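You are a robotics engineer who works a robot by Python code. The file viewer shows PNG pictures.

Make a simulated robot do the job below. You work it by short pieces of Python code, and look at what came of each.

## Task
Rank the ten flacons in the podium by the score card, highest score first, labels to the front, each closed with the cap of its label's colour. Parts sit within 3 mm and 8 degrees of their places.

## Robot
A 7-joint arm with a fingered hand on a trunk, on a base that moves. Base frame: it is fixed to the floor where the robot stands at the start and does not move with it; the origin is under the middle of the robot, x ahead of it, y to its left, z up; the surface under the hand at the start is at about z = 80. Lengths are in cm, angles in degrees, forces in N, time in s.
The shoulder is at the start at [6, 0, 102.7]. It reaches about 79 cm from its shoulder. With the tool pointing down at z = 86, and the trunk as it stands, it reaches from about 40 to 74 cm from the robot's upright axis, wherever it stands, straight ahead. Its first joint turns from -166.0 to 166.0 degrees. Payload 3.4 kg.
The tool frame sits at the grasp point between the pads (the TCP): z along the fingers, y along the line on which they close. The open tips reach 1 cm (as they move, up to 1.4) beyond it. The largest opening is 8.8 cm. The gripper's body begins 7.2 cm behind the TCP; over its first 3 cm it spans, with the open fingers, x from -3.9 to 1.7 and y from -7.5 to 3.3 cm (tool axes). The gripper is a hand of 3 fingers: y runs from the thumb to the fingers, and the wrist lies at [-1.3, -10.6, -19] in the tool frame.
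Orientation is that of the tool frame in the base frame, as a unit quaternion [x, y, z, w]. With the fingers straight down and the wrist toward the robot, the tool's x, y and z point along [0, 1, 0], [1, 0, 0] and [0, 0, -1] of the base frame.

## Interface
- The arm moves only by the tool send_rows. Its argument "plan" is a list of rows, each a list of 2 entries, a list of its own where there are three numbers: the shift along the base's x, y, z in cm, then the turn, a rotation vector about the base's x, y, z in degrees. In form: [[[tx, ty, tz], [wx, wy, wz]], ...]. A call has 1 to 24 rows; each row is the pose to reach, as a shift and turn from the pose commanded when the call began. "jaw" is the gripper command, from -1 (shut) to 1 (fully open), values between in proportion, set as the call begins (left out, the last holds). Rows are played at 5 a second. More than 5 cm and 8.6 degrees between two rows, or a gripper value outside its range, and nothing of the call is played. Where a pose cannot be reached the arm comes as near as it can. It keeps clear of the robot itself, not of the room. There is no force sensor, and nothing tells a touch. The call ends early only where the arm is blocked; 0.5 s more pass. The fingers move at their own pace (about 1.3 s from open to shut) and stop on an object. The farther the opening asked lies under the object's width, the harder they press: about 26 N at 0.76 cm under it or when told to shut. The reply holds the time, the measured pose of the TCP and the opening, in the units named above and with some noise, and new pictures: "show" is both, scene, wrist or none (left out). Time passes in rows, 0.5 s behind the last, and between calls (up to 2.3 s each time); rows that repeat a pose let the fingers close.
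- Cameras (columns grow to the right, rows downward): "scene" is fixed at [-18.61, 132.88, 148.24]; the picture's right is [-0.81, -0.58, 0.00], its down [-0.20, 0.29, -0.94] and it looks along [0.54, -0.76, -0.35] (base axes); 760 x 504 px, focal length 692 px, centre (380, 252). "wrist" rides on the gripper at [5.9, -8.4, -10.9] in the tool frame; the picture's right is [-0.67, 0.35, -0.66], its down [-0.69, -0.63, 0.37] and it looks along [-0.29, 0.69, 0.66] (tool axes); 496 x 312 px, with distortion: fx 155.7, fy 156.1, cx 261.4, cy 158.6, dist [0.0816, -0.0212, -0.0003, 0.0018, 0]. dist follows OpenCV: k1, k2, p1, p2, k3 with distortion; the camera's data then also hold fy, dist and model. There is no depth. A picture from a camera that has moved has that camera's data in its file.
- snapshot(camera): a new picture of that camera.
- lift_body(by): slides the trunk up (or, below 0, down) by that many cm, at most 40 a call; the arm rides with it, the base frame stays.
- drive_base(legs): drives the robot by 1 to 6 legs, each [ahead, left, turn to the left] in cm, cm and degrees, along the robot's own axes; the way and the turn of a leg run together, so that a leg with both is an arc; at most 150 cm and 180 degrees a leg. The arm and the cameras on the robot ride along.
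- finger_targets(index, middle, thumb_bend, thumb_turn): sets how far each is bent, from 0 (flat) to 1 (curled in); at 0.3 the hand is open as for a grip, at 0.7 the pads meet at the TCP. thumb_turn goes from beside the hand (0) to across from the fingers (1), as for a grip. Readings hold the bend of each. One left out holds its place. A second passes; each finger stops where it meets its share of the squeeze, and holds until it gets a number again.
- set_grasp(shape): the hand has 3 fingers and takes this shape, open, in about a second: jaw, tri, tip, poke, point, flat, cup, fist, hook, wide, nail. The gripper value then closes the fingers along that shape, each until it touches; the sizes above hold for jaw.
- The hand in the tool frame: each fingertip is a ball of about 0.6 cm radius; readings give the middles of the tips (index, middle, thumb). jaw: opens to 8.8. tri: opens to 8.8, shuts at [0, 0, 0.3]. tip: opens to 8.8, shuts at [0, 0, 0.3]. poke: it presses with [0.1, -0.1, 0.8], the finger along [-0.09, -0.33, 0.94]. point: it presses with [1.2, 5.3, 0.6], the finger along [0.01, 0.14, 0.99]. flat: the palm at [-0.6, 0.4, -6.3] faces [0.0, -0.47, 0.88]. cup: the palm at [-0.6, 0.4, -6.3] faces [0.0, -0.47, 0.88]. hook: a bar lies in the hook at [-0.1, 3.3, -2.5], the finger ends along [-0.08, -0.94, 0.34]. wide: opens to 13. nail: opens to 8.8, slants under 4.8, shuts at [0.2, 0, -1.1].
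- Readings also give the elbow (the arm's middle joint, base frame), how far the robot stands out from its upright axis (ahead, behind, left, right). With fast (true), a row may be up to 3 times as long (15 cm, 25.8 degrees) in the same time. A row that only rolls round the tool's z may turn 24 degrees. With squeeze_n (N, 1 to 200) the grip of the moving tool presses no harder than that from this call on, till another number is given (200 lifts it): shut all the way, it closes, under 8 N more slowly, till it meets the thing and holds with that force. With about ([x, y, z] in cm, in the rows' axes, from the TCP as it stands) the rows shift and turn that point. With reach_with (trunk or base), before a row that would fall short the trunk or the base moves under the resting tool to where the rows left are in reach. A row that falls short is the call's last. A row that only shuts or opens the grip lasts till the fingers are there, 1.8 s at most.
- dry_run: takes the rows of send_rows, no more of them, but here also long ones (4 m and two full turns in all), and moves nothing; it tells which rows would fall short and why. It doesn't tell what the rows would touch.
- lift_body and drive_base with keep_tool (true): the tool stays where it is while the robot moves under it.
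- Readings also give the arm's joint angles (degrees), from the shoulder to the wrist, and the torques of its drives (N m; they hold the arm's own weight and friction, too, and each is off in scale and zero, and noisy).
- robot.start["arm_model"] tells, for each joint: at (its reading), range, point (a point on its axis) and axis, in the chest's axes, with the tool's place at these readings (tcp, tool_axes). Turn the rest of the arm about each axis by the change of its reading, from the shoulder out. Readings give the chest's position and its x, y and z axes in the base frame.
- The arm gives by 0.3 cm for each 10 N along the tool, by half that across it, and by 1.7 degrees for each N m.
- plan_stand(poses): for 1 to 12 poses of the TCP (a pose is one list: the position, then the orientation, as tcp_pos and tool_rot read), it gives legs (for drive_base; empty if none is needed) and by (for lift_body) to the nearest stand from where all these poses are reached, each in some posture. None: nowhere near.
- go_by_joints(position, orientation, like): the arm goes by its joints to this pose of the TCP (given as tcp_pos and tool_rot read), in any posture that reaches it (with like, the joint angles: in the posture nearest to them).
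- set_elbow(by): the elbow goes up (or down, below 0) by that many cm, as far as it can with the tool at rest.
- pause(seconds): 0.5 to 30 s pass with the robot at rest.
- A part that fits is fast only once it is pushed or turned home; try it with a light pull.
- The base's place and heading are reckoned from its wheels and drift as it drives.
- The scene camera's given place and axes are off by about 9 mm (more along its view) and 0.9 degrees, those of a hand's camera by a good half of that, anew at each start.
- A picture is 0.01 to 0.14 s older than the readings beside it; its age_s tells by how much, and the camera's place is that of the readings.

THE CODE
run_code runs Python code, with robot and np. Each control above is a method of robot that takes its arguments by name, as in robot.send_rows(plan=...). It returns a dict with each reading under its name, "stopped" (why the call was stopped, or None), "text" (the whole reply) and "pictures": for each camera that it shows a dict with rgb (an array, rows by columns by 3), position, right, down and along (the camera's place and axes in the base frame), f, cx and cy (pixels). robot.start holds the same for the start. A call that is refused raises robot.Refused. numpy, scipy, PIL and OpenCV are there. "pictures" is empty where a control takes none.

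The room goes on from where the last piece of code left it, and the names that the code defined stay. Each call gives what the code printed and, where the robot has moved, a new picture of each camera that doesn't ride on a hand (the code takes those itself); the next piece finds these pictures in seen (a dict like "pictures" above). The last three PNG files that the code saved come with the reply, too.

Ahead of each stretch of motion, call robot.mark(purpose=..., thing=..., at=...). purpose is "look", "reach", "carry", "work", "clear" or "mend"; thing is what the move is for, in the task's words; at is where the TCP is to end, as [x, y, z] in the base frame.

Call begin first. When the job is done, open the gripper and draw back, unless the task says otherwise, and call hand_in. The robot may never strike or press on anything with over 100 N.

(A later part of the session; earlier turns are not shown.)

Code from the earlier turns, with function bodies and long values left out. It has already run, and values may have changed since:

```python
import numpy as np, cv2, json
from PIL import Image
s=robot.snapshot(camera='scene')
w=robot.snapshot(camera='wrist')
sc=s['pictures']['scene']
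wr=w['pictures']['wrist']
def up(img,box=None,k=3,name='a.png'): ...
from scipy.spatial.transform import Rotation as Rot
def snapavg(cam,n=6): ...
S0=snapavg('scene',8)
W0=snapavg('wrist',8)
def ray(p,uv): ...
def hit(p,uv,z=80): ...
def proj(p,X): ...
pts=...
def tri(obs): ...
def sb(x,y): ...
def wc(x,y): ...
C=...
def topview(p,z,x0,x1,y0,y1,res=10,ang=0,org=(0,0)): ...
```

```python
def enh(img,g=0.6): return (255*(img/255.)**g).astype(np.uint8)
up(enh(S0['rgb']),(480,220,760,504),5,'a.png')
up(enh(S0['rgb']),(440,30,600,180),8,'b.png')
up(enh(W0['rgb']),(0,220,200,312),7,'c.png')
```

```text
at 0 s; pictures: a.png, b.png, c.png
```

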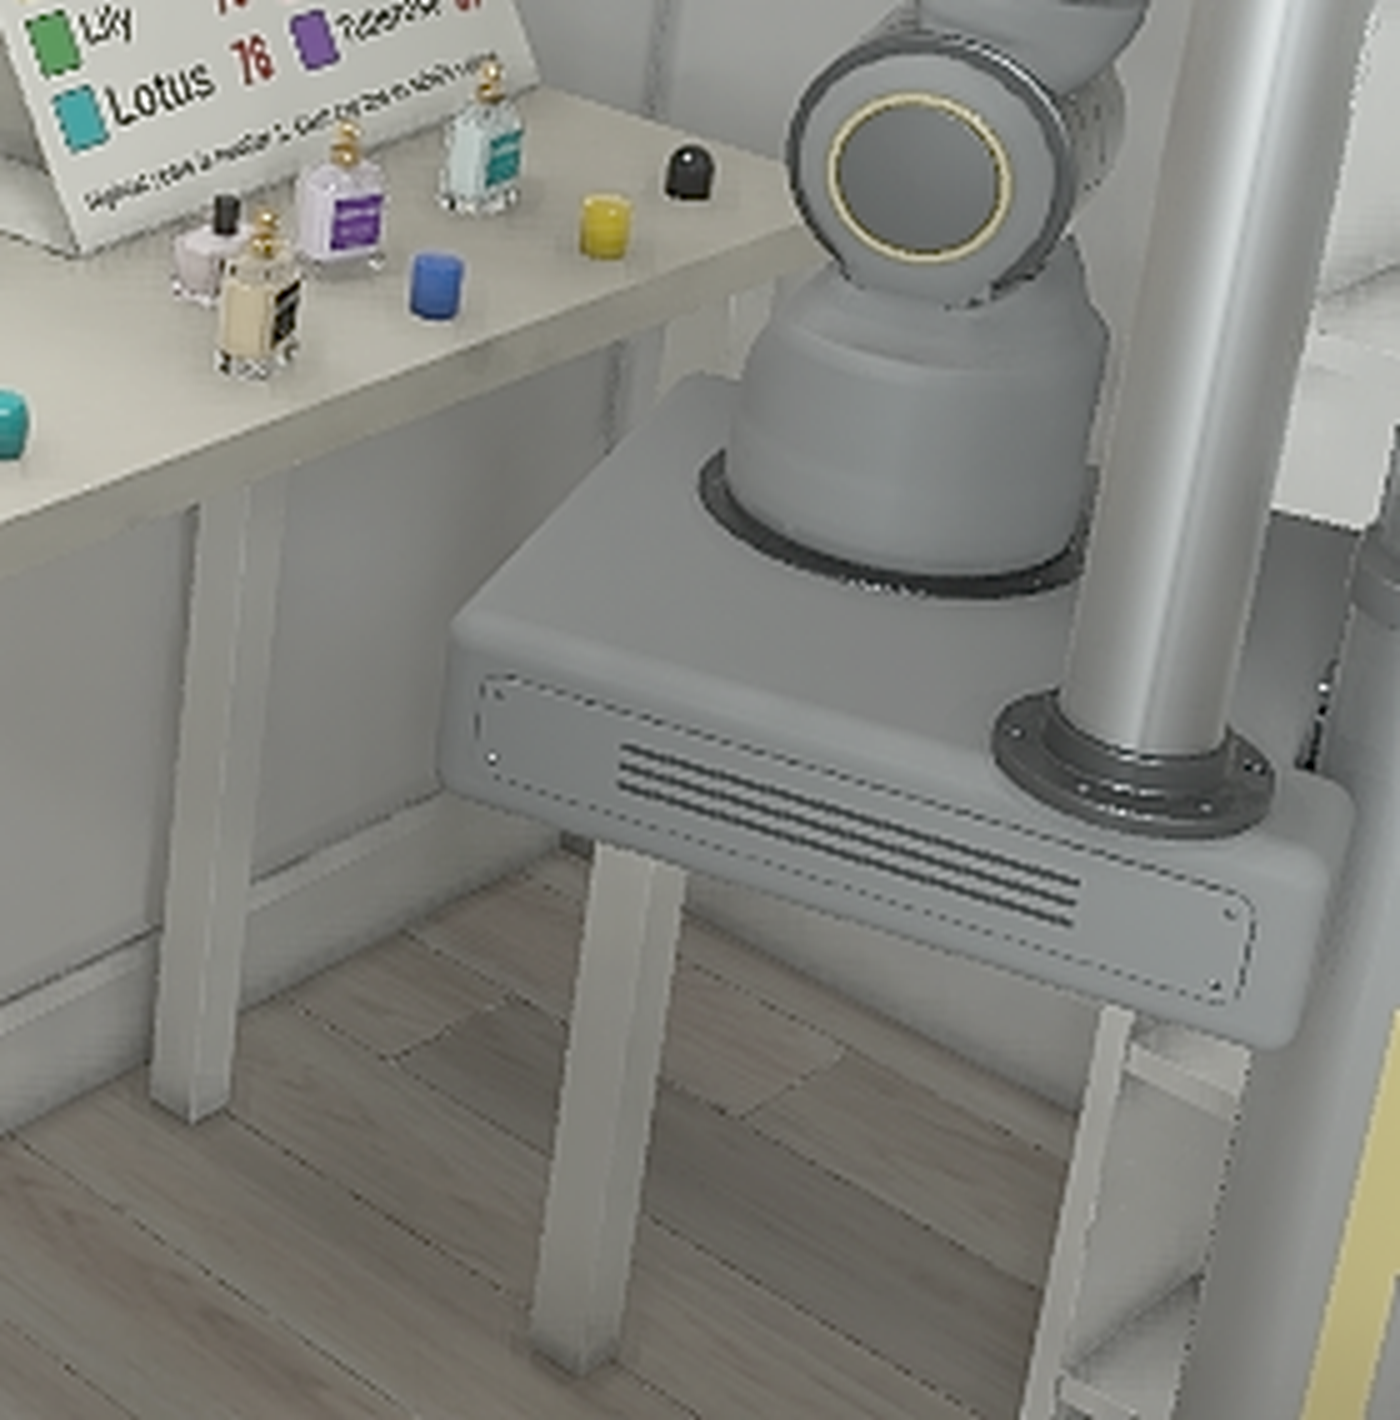

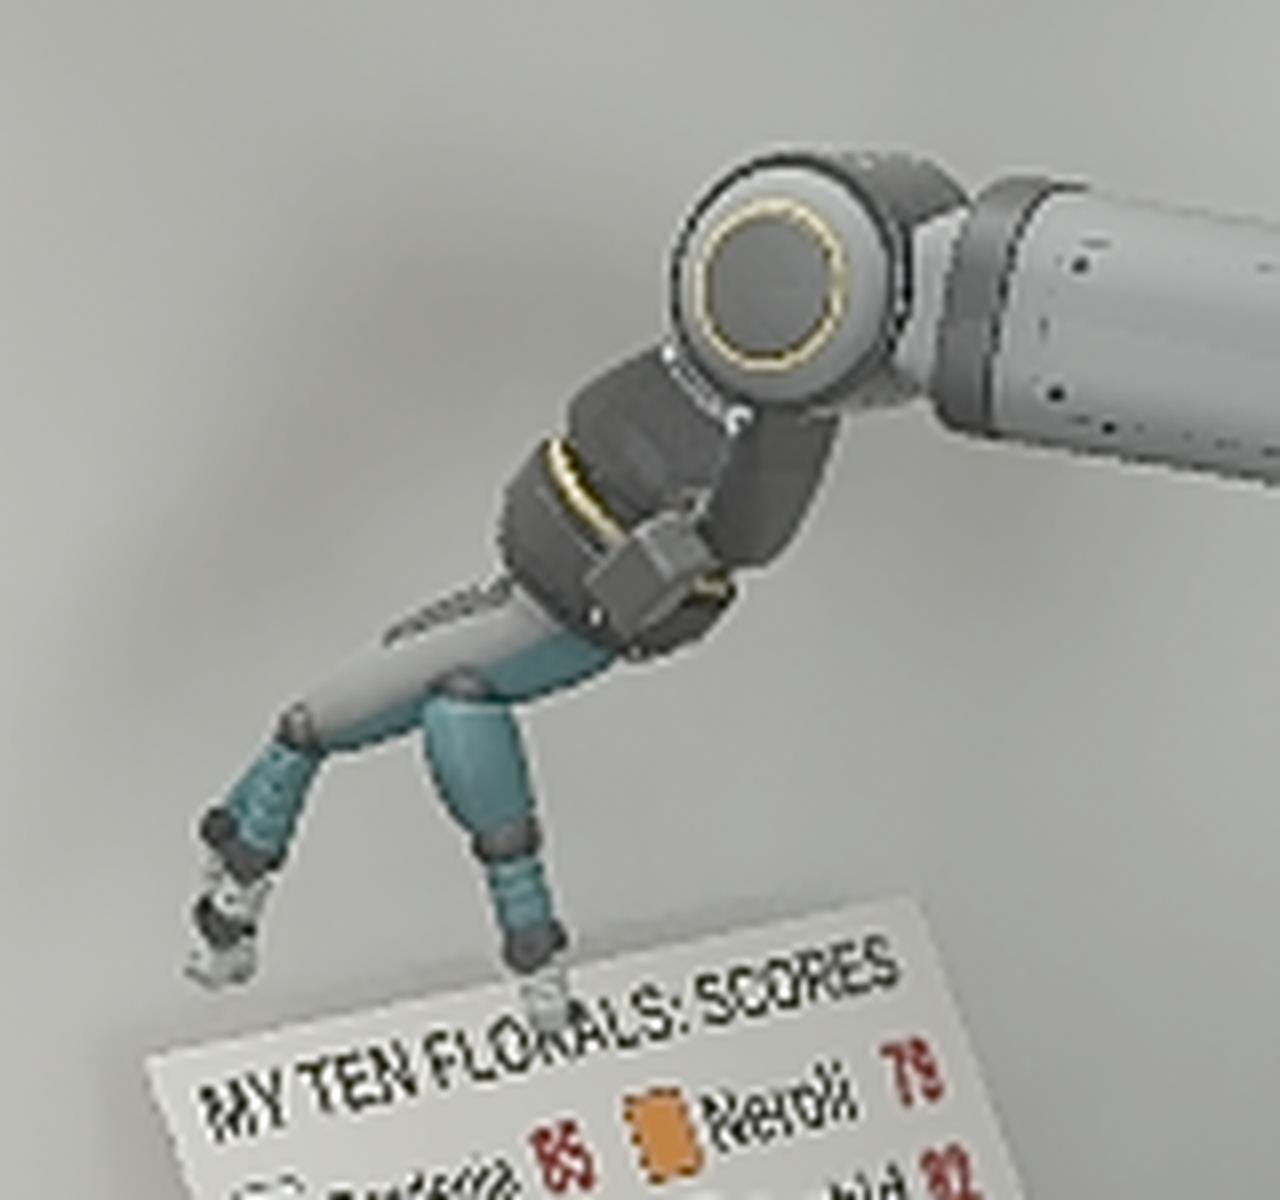

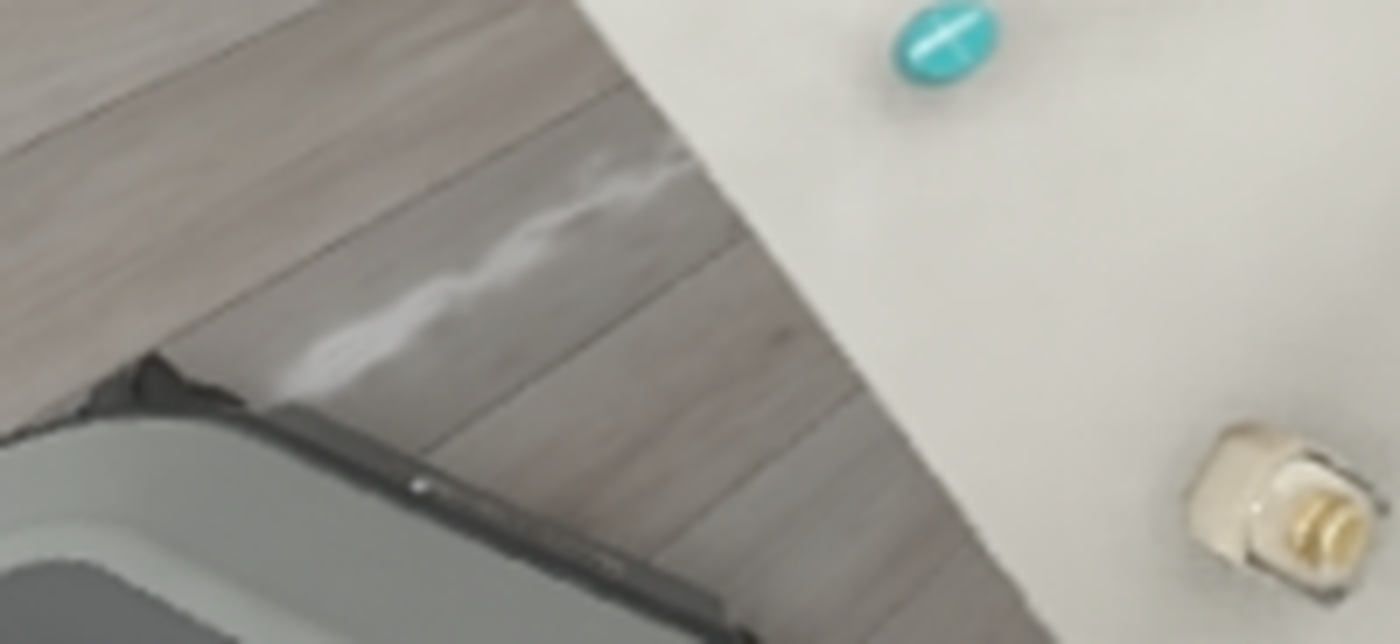

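```python
def sa(x,y): return (480+x/5-.5,220+y/5-.5)
def vert(p,uv,xy):
    d=ray(p,uv)[0]; o=p['position']; t=((np.array(xy)-o[:2])@d[:2])/(d[:2]@d[:2]); return o+t*d
print('flange',vert(S0,sa(915,505),(6,0)))
print('shoulder proj',proj(S0,[6,0,102.7]), proj(S0,[6,7,102.7]), sa(920,178))
zf=vert(S0,sa(915,505),(6,0))[2]
print('plat corners',hit(S0,[sa(452,622),sa(700,370),sa(1330,880)],zf))
print('legs',hit(S0,[sa(195,1118),sa(580,1372)],0))
print('table edge under',vert(S0,sa(0,572),hit(S0,sa(0,520))[:2]))
print('card top', vert(S0,(458,162),(66,-24)), ray(S0,(458,162)))
tips=np.array(robot.start['fingertips']); R0=Rot.from_quat(robot.start['tool_rot']).as_matrix(); T0=np.array(robot.start['tcp_pos'])
print(proj(S0,T0+tips@R0.T), [(440+x/8-.5,30+y/8-.5) for x,y in [(212,960),(235,965),(548,1010)]])
print(proj(W0,T0+tips@R0.T))
Xc,e=tri([(S0,(458,162)),(W0,(985/3,612/3))]); print('card TL',Xc,e)
print('base in wrist',hit(W0,[(150/7,220+355/7),(750/7,220+630/7)],25))
im=Image.fromarray(enh(W0['rgb'],0.8)).crop((200,110,330,280)).resize((130*7,170*7),Image.LANCZOS); a=np.array(im)
for u,v in proj(W0,T0+tips@R0.T): cv2.circle(a,(int((u+.5-200)*7),int((v+.5-110)*7)),4,(255,0,0),-1)
Image.fromarray(a).save('a.png')
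```

```text
flange [ 7.73  0.34 87.63]
shoulder proj [683.96 250.19] [674.37 261.16] (663.5, 255.1)
plat corners [[ 18.96  20.32  87.63]
 [ 18.79  -7.82  87.63]
 [-10.47  20.68  87.63]]
legs [[ 60.62 -61.41   0.  ]
 [ 29.56 -51.3    0.  ]]
table edge under [43.28  8.57 77.45]
card top [ 67.92 -22.93 106.86] [[ 0.47 -0.85 -0.23]]
[[474.96 152.65]
 [477.67 151.9 ]
 [517.7  157.63]] [(466.0, 149.5), (468.875, 150.125), (508.0, 155.75)]
[[268.55 152.99]
 [275.62 160.86]
 [231.19 241.04]]
card TL [ 72.08 -32.86 103.37] [array([4.2, 3.7]), array([ 2.4, -4.3])]
base in wrist [[ 25.25  16.79  25.  ]
 [ 25.63 -13.59  25.  ]]
at 0 s; pictures: a.png
```

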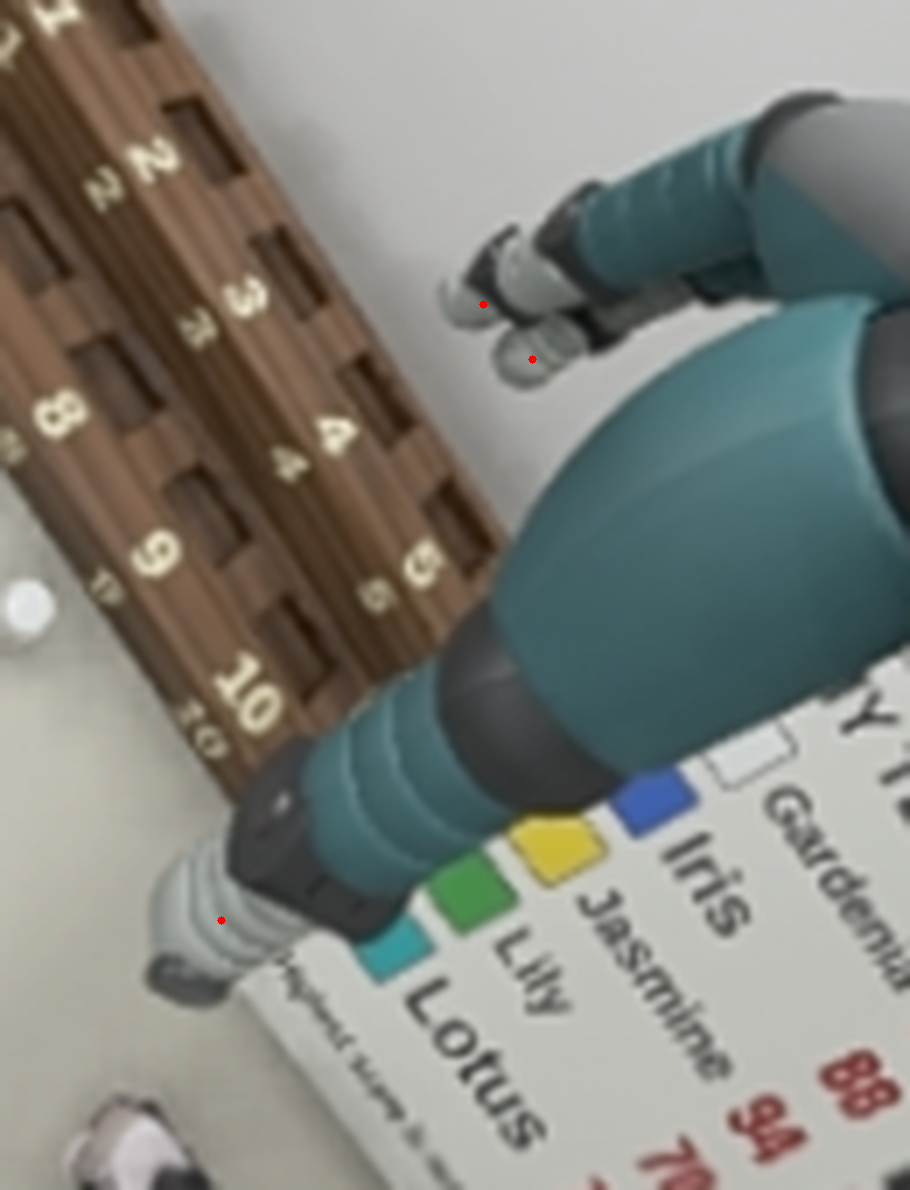

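```python
from scipy.optimize import least_squares
def camR(p):
    M=np.stack([p['right'],p['down'],p['along']],1); U,_,Vt=np.linalg.svd(M); return U@Vt
def withpose(p,pos,M):
    q=dict(p); q['position']=np.array(pos); q['right'],q['down'],q['along']=M[:,0],M[:,1],M[:,2]; return q
def corr_scene(p,x): return withpose(p,p['position']+x[:3],Rot.from_rotvec(np.radians(x[3:6])).as_matrix()@camR(p))
def corr_wrist(p,x):
    M=camR(p); return withpose(p,p['position']+M@x[:3],M@Rot.from_rotvec(np.radians(x[3:6])).as_matrix())
keys=[k for k in C if k!='podFLtop']
X0=np.array([tri([(S0,C[k][0]),(W0,C[k][1])])[0] for k in keys])
tipS=np.array([(466.0,149.5),(468.9,150.1),(508.0,155.5)]); tipW=np.array([(200+470/7-.5,110+298/7-.5),(200+527/7-.5,110+357/7-.5),(200+205/7-.5,110+915/7-.5)])
tipX=T0+tips@R0.T
edgeS=[(108,464),(350,378),(600,280)]; edgeW=[wc(0,440),wc(300,850),wc(600,1245)]
def res(x):
    s=corr_scene(S0,x[:6]); w=corr_wrist(W0,x[6:12]); X=x[12:].reshape(-1,3)
    r=[((proj(s,X)-[C[k][0] for k in keys])/0.7).ravel(),((proj(w,X)-[C[k][1] for k in keys])/0.7).ravel(),
       ((proj(s,tipX)-tipS)/1.0).ravel(),((proj(w,tipX)-tipW)/1.5).ravel(),x[:3]/0.7,x[3:6]/0.6,x[6:9]/0.35,x[9:12]/0.35]
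    zs=X[[keys.index(k) for k in ('iris','jas','rose','cream','green','white')],2]; r.append((zs-zs.mean())/0.1)
    r.append([(X[keys.index('rackFR'),2]-80.2)/0.2])
    r.append((proj(s,[[6,0,87.4]])-sa(915,505))/3)
    return np.concatenate(r)
sol=least_squares(res,np.r_[np.zeros(12),X0.ravel()],loss='soft_l1')
xs0=sol.x[:6]; xw0=sol.x[6:12]; print(xs0,xw0,np.sqrt(np.mean(sol.fun**2)))
Sc=corr_scene(S0,xs0); Wc=corr_wrist(W0,xw0)
e=np.vstack([hit(Sc,edgeS),hit(Wc,edgeW)]); print(e); print('edge angle',np.degrees(np.arctan(np.polyfit(e[:,1],e[:,0],1)[0])))
TA=-np.degrees(np.arctan(np.polyfit(e[:,1],e[:,0],1)[0]))
def Rz(a): return Rot.from_euler('z',a,degrees=True).as_matrix()
def uvw(X): return np.array(X)@Rz(TA)
def xyz(U): return np.array(U)@Rz(TA).T
print(uvw(e))
for k,X in zip(keys,sol.x[12:].reshape(-1,3)): print(k,uvw(X))
tops={'orchid':sa(266,212),'tube':sa(346,126),'lotus':sa(490,60),'pink':(30+1212/7-.5,290+250/7-.5)}
for k,v in tops.items(): print(k,uvw(hit(Sc,v,88.2)))
def s7(x,y): return (30+x/7-.5,290+y/7-.5)
capm={'blue':sa(438,287),'yellow':sa(606,227),'black':sa(690,175),'purple':sb(1303,583),'pink':s7(1294,200),'green':s7(1361,332),'red':s7(584,552),'orange':s7(708,360)}
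for k,v in capm.items(): print('cap',k,uvw(hit(Sc,v,81.5)))
print('blackmini',uvw(hit(Sc,sa(226,198),85.6)))
print('tab',uvw(hit(Sc,[(39,356),sa(540,88),(496,271)])))
print('plat',hit(Sc,[sa(452,622),sa(700,370),sa(1330,880)],87.4))
print('card TL',uvw(tri([(Sc,(458,162)),(Wc,(985/3,612/3))])[0]))
```

```text
[-1.09  0.   -0.24 -0.09  0.3  -0.31] [ 0.2   0.07  0.04 -0.05 -0.01  0.59] 0.3692015037241393
[[ 64.69  85.1   80.  ]
 [ 50.01  43.49  80.  ]
 [ 27.7  -30.89  80.  ]
 [ 48.16  33.49  80.  ]
 [ 41.44  12.39  80.  ]
 [ 34.42 -10.13  80.  ]]
edge angle 17.48140736856842
[[ 36.13 100.61  80.  ]
 [ 34.63  56.51  80.  ]
 [ 35.7  -21.14  80.  ]
 [ 35.88  46.41  80.  ]
 [ 35.81  24.26  80.  ]
 [ 35.87   0.68  80.  ]]
podBLtop [74.33 37.58 89.01]
podMLtop [66.87 37.64 89.25]
iris [48.16 30.05 88.14]
jas [48.01 16.61 88.14]
rose [60.38 47.95 88.12]
cream [61.32 57.16 88.14]
green [51.47 62.35 88.07]
white [46.08 62.73 88.14]
mim [40.61 29.53 85.34]
knob [70.3  51.52 86.72]
rackFR [38.18 37.33 80.32]
cwhite [55.37 12.89 83.03]
cteal [40.93 16.31 83.09]
p1 [71.68 33.63 89.34]
p6 [64.04 33.65 83.93]
p8 [63.93 19.   83.95]
p3 [71.37 18.91 89.48]
orchid [40.61 -0.43 88.2 ]
tube [ 46.19 -12.85  88.2 ]
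lotus [ 48.39 -27.17  88.2 ]
pink [55.95 75.75 88.2 ]
cap blue [ 39.75 -13.06  81.5 ]
cap yellow [ 39.74 -26.67  81.5 ]
cap black [ 41.72 -36.78  81.5 ]
cap purple [44.76 22.88 81.5 ]
cap pink [70.5  67.25 81.5 ]
cap green [61.21 69.41 81.5 ]
cap red [61.99 91.56 81.5 ]
cap orange [70.85 85.26 81.5 ]
blackmini [47.4  -5.56 85.6 ]
tab [[ 78.28 101.07  80.  ]
 [ 58.06 -45.67  80.  ]
 [ 55.57  -4.37  80.  ]]
plat [[ 16.93  20.06  87.4 ]
 [ 16.64  -8.17  87.4 ]
 [-12.46  20.29  87.4 ]]
card TL [ 75.77  -9.04 103.96]
at 0 s; pictures: none, as the robot has not moved
```

```python
RD=np.array([[0,1,0],[1,0,0],[0,0,-1.]])
AM=robot.start['arm_model']; q0=np.array(AM['at']); JP=np.array(AM['point']); JA=np.array(AM['axis']); JA/=np.linalg.norm(JA,axis=1)[:,None]
JR=np.array(AM['range']); TC=np.array(AM['tcp']); TAx=np.array(AM['tool_axes']).T
def fk(q,allp=False):
    R=np.eye(3); t=np.zeros(3); P=[];A=[]
    for i in range(7):
        P.append(R@JP[i]+t); A.append(R@JA[i])
        Ri=Rot.from_rotvec(np.radians(q[i]-q0[i])*JA[i]).as_matrix()
        t=t+R@(JP[i]-Ri@JP[i]); R=R@Ri
    if allp: return R@TC+t,R@TAx,np.array(P),np.array(A)
    return R@TC+t,R@TAx
def ori(yaw,tilt=0,fy=0):  # table frame; tilt toward the flacon's front, fy = flacon's yaw
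    return Rz(fy)@Rot.from_euler('y',-tilt,degrees=True).as_matrix()@Rz(yaw)@RD
def ik(p,R,qs):
    def f(q):
        a,b=fk(q); return np.r_[a-p,np.degrees(Rot.from_matrix(b@R.T).as_rotvec())*0.5,(q-qs)*0.0005,q[2]*0.002]
    s=least_squares(f,np.clip(qs,JR[:,0]+1,JR[:,1]-1),bounds=(JR[:,0],JR[:,1])); return s.x,np.linalg.norm(s.fun[:6])
def teststand(ur,vr,poses,dz=0):
    for n,p,R in poses:
        pc=np.array(p)-[ur,vr,102.73+dz]
        qs=q0.copy(); qs[0]=-np.degrees(np.arctan2(pc[1],pc[0]-6))
        q,e=ik(pc,R,qs); wr_=pc+R@[-1.3,-10.6,-19]
        print(f'{n:10s}',np.round(q),round(e,2),'wristdist',round(np.linalg.norm(wr_-[6,0,0]),1))
PA=[('tube',(46.2,-12.9,85),ori(0)),('p1',(71.5,33.6,95),ori(0)),('jas',(48,16.6,85),ori(0,0,10)),('iris',(48,30,85),ori(0,0,-10)),('p4',(71.5,11.6,93),ori(0)),
('orchid',(40.6,-.4,85),ori(90,20,17)),('p6',(64,33.6,88),ori(90,20)),('lotus',(48.4,-27.2,85),ori(90,20,20)),('p8',(64,19,88),ori(90,20)),
('cpurple',(44.8,22.9,82),ori(20)),('cap1',(71.5,33.6,98),ori(20)),('cyellow',(39.7,-26.7,82),ori(-40)),('cblue',(39.7,-13,82),ori(-30)),('cblack',(41.7,-36.8,82),ori(-50)),('cteal',(40.9,16.3,82),ori(40))]
teststand(7,6,PA)
r=robot.dry_run(plan=[[[20,20,-20],[0,0,30]],[[40,20,-20],[0,0,30]]]); print(r)
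```

```text
tube       [  42.   13.    0.  131.   76.   24. -110.] 0.0 wristdist 30.3
p1         [-30.  56.  -2.  42. -20.  51.  37.] 0.0 wristdist 55.8
jas        [-20.   6.  -3. 141.  44.  -6. -38.] 0.0 wristdist 25.9
iris       [-47.  21.  -2. 120. -63.  33. 109.] 0.0 wristdist 34.6
p4         [-6. 37. -1. 77. -5. 29.  9.] 0.0 wristdist 49.0
orchid     [  56.   18.   22.  129.   35.   61. -172.] 0.0 wristdist 31.4
p6         [ -18.   43.    4.   78.   46.   37. -109.] 0.0 wristdist 48.9
lotus      [  54.   69.    3.   37.   24.  105. -169.] 0.0 wristdist 56.4
p8         [  -1.   37.    3.   88.   51.   46. -128.] 0.0 wristdist 45.9
cpurple    [-30.  12.  -2. 142.  24. -12. -17.] 0.0 wristdist 25.4
cap1       [-25.  53.  -1.  42.  -3.  49.   6.] 0.0 wristdist 55.9
cyellow    [  51.   22.   -6.  126.  111.   12. -123.] 0.0 wristdist 32.3
cblue      [ 63.   9.  22. 147. -21. -12.   9.] 0.7 wristdist 22.5
cblack     [ 67.  36.   9. 103.  18.   5. -29.] 0.0 wristdist 41.2
cteal      [  28.   10.   35.  147.  106.   15. -138.] 2.06 wristdist 20.8
{'stopped': None, 'text': 'would fall short: row 2 (row 2: the arm is stretched; short by 17.1 cm and 0.0 degrees; no clear posture reaches the last pose from here; it does with the base 30.0 cm ahead and 0.0 to the left; with reach_with the robot looks for a place from which the rows are in reach)\nfingertips at the last pose, as now bent (base frame): [[90.5, 21.6, 95.4], [91.3, 20.4, 95.3], [82.2, 16.2, 95.5]]', 'would fall short': 'row 2 (row 2: the arm is stretched; short by 17.1 cm and 0.0 degrees; no clear posture reaches the last pose from here; it does with the base 30.0 cm ahead and 0.0 to the left; with reach_with the robot looks for a place from which the rows are in reach)', 'fingertips at the last pose, as now bent (base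 frame)': [[90.5, 21.6, 95.4], [91.3, 20.4, 95.3], [82.2, 16.2, 95.5]], 'pictures': {}}
at 0 s; pictures: scene
```

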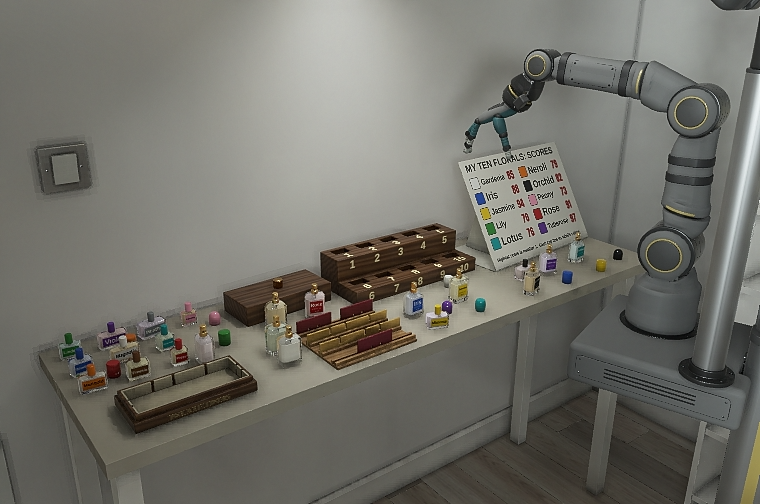

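```python
PA2=PA+[('lotus-',(48.4,-27.2,85),ori(-90,15,20)),('p8-',(64,19,88),ori(-90,15)),('orchid0',(40.6,-.4,85),ori(90,0,17)),('p6_0',(64,33.6,88),ori(90,0)),('cteal2',(40.9,16.3,82),ori(-70)),('cblue2',(39.7,-13,82),ori(30)),('cpurple2',(44.8,22.9,82),ori(-30))]
for st in [(7,8,-6),(8,10,-9)]:
    print(st); teststand(st[0],st[1],PA2,st[2])
```

```text
(7, 8, -6)
tube       [ 44.   6.  -0. 126.  54.  31. -88.] 0.0 wristdist 32.5
p1         [-28.  52.  -2.  36. -17.  59.  32.] 0.0 wristdist 56.4
jas        [-12.  -6.   1. 140. -10.   9.  12.] 0.0 wristdist 26.4
iris       [-44.   9.  -1. 122. -53.  37.  93.] 0.0 wristdist 34.0
p4         [-3. 33. -1. 72. -2. 38.  4.] 0.0 wristdist 50.3
orchid     [ -71.  -84.  -80.  124.  -41.   78. -100.] 0.0 wristdist 33.2
p6         [ -16.   37.    3.   77.   41.   44. -103.] 0.0 wristdist 49.1
lotus      [  60.   73.   32.   22.    1.  115. -159.] 0.79 wristdist 58.4
p8         [   1.   31.    3.   86.   46.   53. -122.] 0.0 wristdist 46.7
cpurple    [-22.  -3.   3. 144. -50.   3.  54.] 0.0 wristdist 24.8
cap1       [-23.  53.  -1.  31.  -2.  60.   3.] 0.0 wristdist 56.9
cyellow    [ 61.  15.   3. 122.  52.  13. -66.] 0.0 wristdist 34.2
cblue      [ 43.  -4.  -2. 145.  72.   9. -83.] 0.0 wristdist 24.2
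cblack     [ 63.  31.   2.  97.  20.  17. -28.] 0.0 wristdist 43.2
cteal      [ 34.  -9.  35. 147.  69.  29. -98.] 1.83 wristdist 21.1
lotus-     [ 43.  19.  -4. 111.  -9.  11.  37.] 0.0 wristdist 38.2
p8-        [-28.  41.  -4.  71. -38.  77. 132.] 0.0 wristdist 50.6
orchid0    [  31.   16.    1.  113.   25.   80. -147.] 0.0 wristdist 37.5
p6_0       [-15.  54.   2.  46.  35.  72. -83.] 0.0 wristdist 55.4
cteal2     [-38.   6.   0. 133. -41.  61. 135.] 0.0 wristdist 29.4
cblue2     [  57.   13.    0.  124.   49.   52. -121.] 0.0 wristdist 33.2
cpurple2   [-41.   6.  -0. 133. -57.  43. 115.] 0.0 wristdist 29.4
(8, 10, -9)
tube       [ 48.   4.  -0. 122.  48.  37. -83.] 0.0 wristdist 34.0
p1         [-26.  46.  -2.  43. -16.  59.  30.] 0.0 wristdist 55.7
jas        [ -9. -14.  -0. 141.   3.  16.  -4.] 0.0 wristdist 26.1
iris       [-41.   2.   0. 125. -48.  39.  86.] 0.0 wristdist 32.8
p4         [-1. 29. -0. 72. -0. 42.  1.] 0.0 wristdist 50.3
orchid     [ -70.  -84.  -75.  121.  -38.   84. -100.] 0.0 wristdist 34.5
p6         [ -15.   31.    3.   80.   41.   47. -103.] 0.0 wristdist 48.2
lotus      [  64.   69.   34.   26.    0.  115. -159.] 2.18 wristdist 59.9
p8         [   4.   27.    2.   87.   45.   58. -121.] 0.0 wristdist 46.5
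cpurple    [-20. -12.   1. 146.  -3.   9.   4.] 0.0 wristdist 23.9
cap1       [-22.  46.  -0.  35.  -1.  61.   2.] 0.0 wristdist 56.5
cyellow    [ 63.  13.   2. 117.  41.  19. -57.] 0.0 wristdist 35.9
cblue      [ 47.  -8.  -2. 142.  47.  16. -62.] 0.0 wristdist 25.7
cblack     [ 64.  30.   2.  92.  19.  23. -29.] 0.0 wristdist 44.8
cteal      [ 42. -19.  35. 147.  63.  42. -93.] 1.91 wristdist 21.0
lotus-     [ 48.  17.  -2. 107.  -1.  16.  27.] 0.0 wristdist 39.6
p8-        [-26.  35.  -3.  75. -39.  77. 130.] 0.0 wristdist 49.6
orchid0    [  34.   13.    1.  111.   23.   87. -148.] 0.0 wristdist 38.3
p6_0       [-13.  48.   2.  51.  36.  74. -84.] 0.0 wristdist 54.6
cteal2     [-34.  -2.   1. 136. -40.  64. 129.] 0.0 wristdist 28.1
cblue2     [  60.   11.    0.  120.   45.   58. -117.] 0.0 wristdist 34.8
cpurple2   [-38.  -3.   1. 136. -53.  45. 107.] 0.0 wristdist 28.0
at 0 s; pictures: none, as the robot has not moved
```

```python
import pickle,time
TA=-17.5
ST={}   # last reading
VIEWS=[]
def keep(r):
    global ST
    ST=r
    if r.get('stopped'): print('STOPPED:',r['stopped'])
    return r
def wsnap(tag,n=4):
    p=snapavg('wrist',n); p.pop('r'); p.pop('all'); p['tag']=tag
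    p['rd']={k:ST.get(k) for k in ('tcp_pos','tool_rot','fingertips','width','robot x, y, heading','joint angles','chest position','chest axes','bend')}
    VIEWS.append(p); return p
robot.mark(purpose='reach',thing='Jasmine flacon',at=list(xyz([48,16.6,85.])))
r=keep(robot.drive_base(legs=[[9.2,8.7,-17.5]])); print(r['text'])
V1=wsnap('A_high')
r=keep(robot.lift_body(by=-9)); print(r['text'])
V2=wsnap('A_low')
up(V1['rgb'],None,3,'a.png'); up(V2['rgb'],None,3,'b.png')
```

```text
time_s: 1.7
tcp_pos: [54.31, -8.01, 115.51]
tool_rot: [0.805, 0.593, -0.001, 0.001]
width: 8.78
shape: jaw
bend: [0.3, 0.3, 0.3, 0.97]
fingertips: [[0.51, 4.92, 0.21], [-0.84, 4.97, 0.29], [-0.03, -4.96, 0.11]]
joint angles: [0.9, -9.0, -3.5, 95.0, 2.6, 57.1, -5.2]
joint torques: [0.43, -4.01, -0.26, -5.78, 0.05, -0.49, 0.07]
elbow: [15.29, 5.08, 129.01]
trunk travel left (down, up): [-50.0, 9.0]
robot x, y, heading: [9.98, 7.39, -17.5]
stands out: [52.9, 25.8, 27.0, 27.8]
chest position: [10.41, 7.23, 102.63]
chest axes: [[0.954, -0.2998, 0.0004], [0.2998, 0.954, -0.0006], [-0.0002, 0.0007, 1.0]]
time_s: 3.2
tcp_pos: [54.34, -7.91, 106.68]
tool_rot: [0.805, 0.593, 0.0, 0.001]
width: 8.78
shape: jaw
bend: [0.3, 0.3, 0.3, 0.97]
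fingertips: [[0.51, 4.92, 0.21], [-0.84, 4.97, 0.29], [-0.03, -4.96, 0.11]]
joint angles: [1.1, -8.9, -3.2, 94.7, 2.6, 57.3, -5.2]
joint torques: [0.54, -3.86, -0.12, -6.14, 0.06, -0.48, 0.12]
elbow: [15.37, 5.15, 119.91]
trunk travel left (down, up): [-41.0, 18.0]
robot x, y, heading: [9.97, 7.38, -17.5]
stands out: [52.9, 25.8, 27.0, 27.8]
chest position: [10.28, 7.19, 93.7]
chest axes: [[0.9541, -0.2994, 0.0005], [0.2994, 0.9541, -0.0005], [-0.0003, 0.0007, 1.0]]
at 3 s; pictures: scene, a.png, b.png
```

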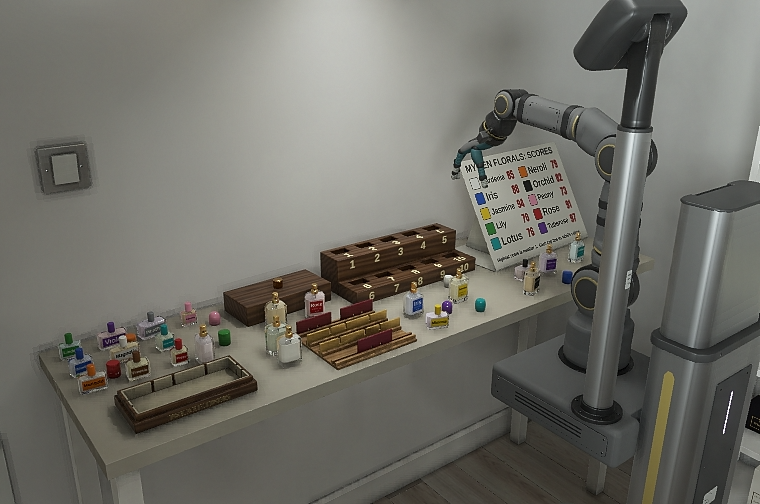

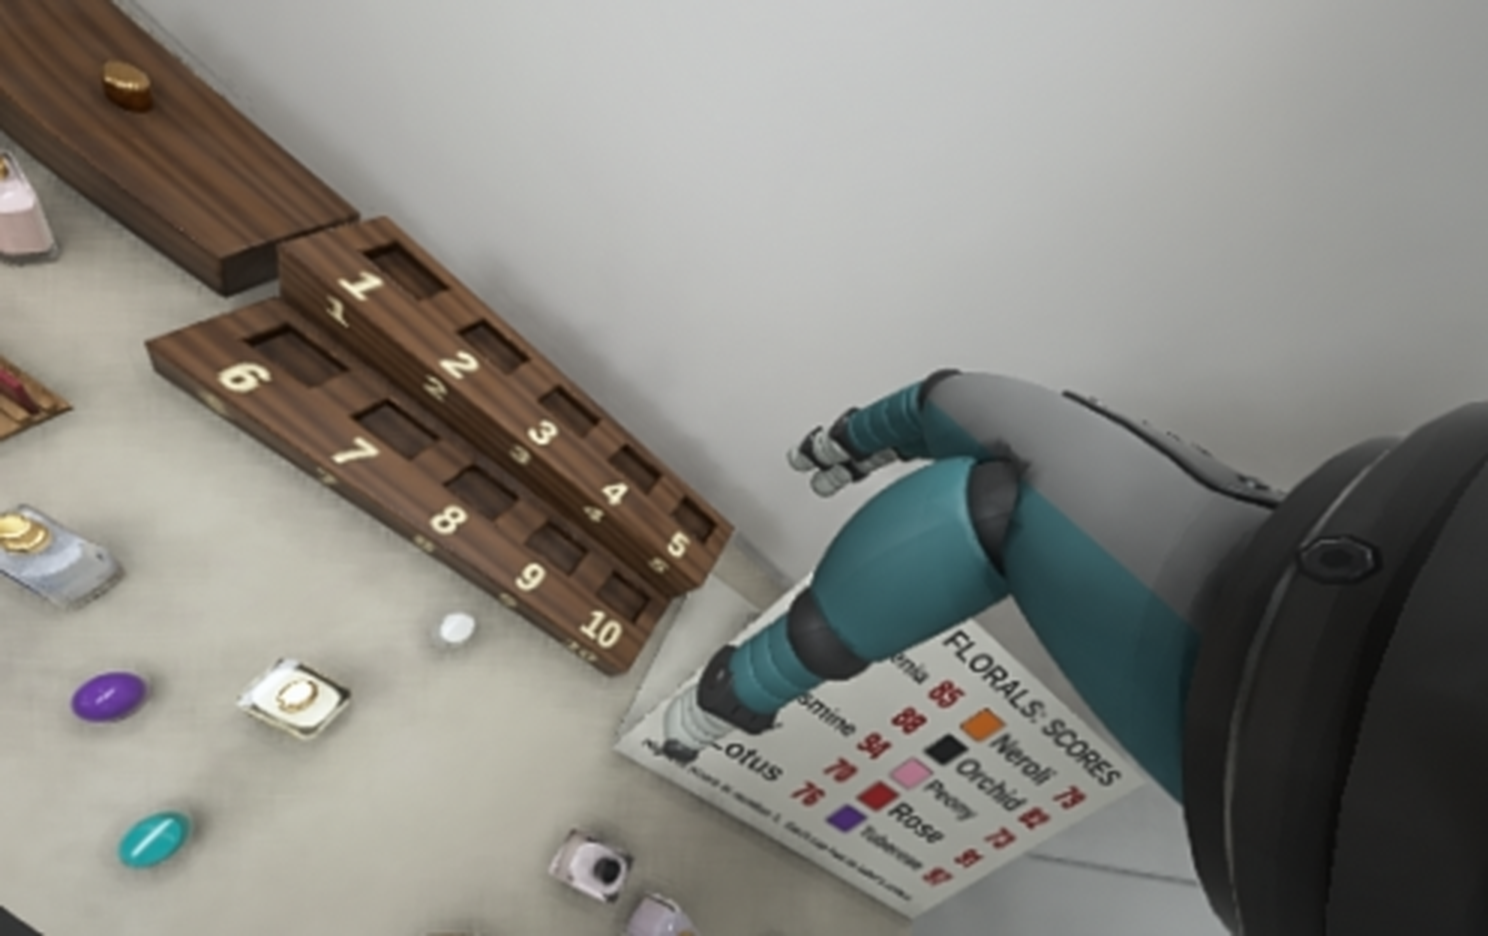

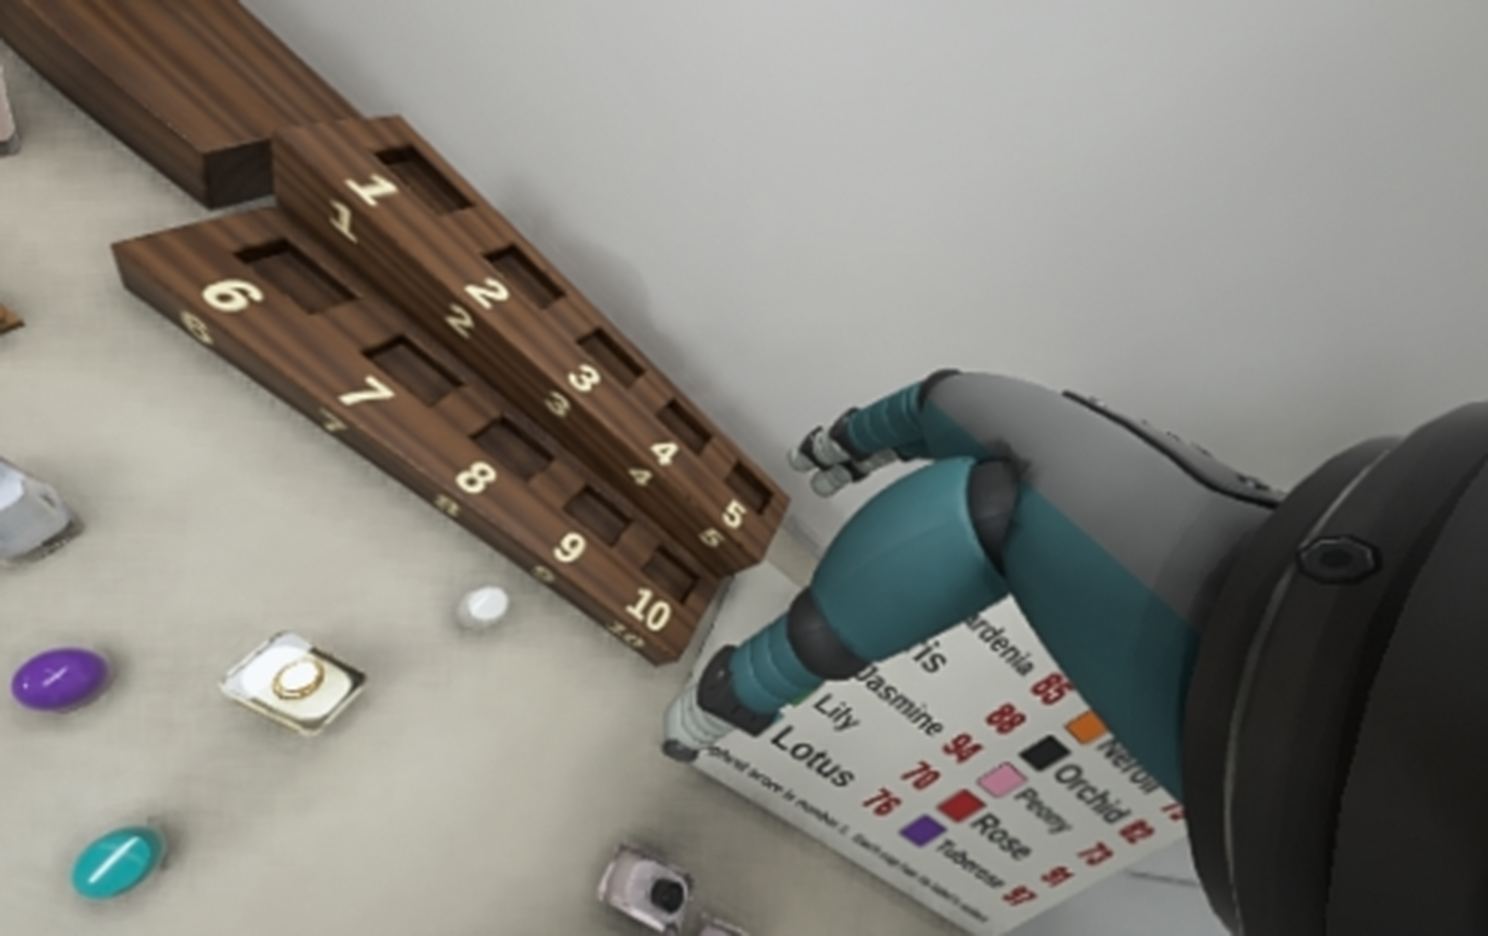

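```python
def T(p,x=None,base=None):
    """wrist view -> table frame, with mount correction x and base drift (du,dv,dyaw)"""
    q=corr_wrist(p,XW if x is None else x)
    Rt=Rz(TA).T; pos=Rt@q['position']; M=Rt@camR(q)
    if base is not None:
        pos=Rz(base[2])@(pos-[60,20,0])+[60+base[0],20+base[1],0]; M=Rz(base[2])@M
    return withpose(q,pos,M)
def TS(p,x=None):
    q=corr_scene(p,XS if x is None else x); Rt=Rz(TA).T
    return withpose(q,Rt@q['position'],Rt@camR(q))
XW=xw0.copy(); XS=xs0.copy()
def grid(img,x0,x1,y0,y1,res,step=1,lab=2):
    img=np.ascontiguousarray(img)
    for x in np.arange(np.ceil(x0),x1,step):
        r=int(round((x1-x)*res)); cv2.line(img,(0,r),(8,r),(255,255,0),1)
        if x%lab==0: cv2.putText(img,f'{x:.0f}',(10,r+4),0,0.4,(255,255,0),1)
    for y in np.arange(np.ceil(y0),y1,step):
        c=int(round((y1-y)*res)); cv2.line(img,(c,0),(c,8),(255,255,0),1)
        if y%lab==0: cv2.putText(img,f'{y:.0f}',(c-8,20),0,0.4,(255,255,0),1)
    return img
def tv(p,z,x0,x1,y0,y1,res=30,g=0.7): return grid(enh(topview(p,z,x0,x1,y0,y1,res),g),x0,x1,y0,y1,res)
def save(ims,name,ax=0):
    if ax==0:
        W=max(i.shape[1] for i in ims); ims=[np.pad(i,((0,4),(0,W-i.shape[1]),(0,0))) for i in ims]
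    else:
        H=max(i.shape[0] for i in ims); ims=[np.pad(i,((0,H-i.shape[0]),(0,4),(0,0))) for i in ims]
    Image.fromarray(np.concatenate(ims,ax)).save(name)
save([tv(T(v),83.9,58,69,-2,40,36) for v in (W0,V1,V2)],'a.png')
save([tv(T(v),89.4,66,77,-2,40,36) for v in (W0,V1,V2)],'b.png')
save([tv(T(v),85.5,43,53,11,22,48,1) for v in (W0,V1,V2)],'c.png',1)
```

```text
at 3 s; pictures: a.png, b.png, c.png
```

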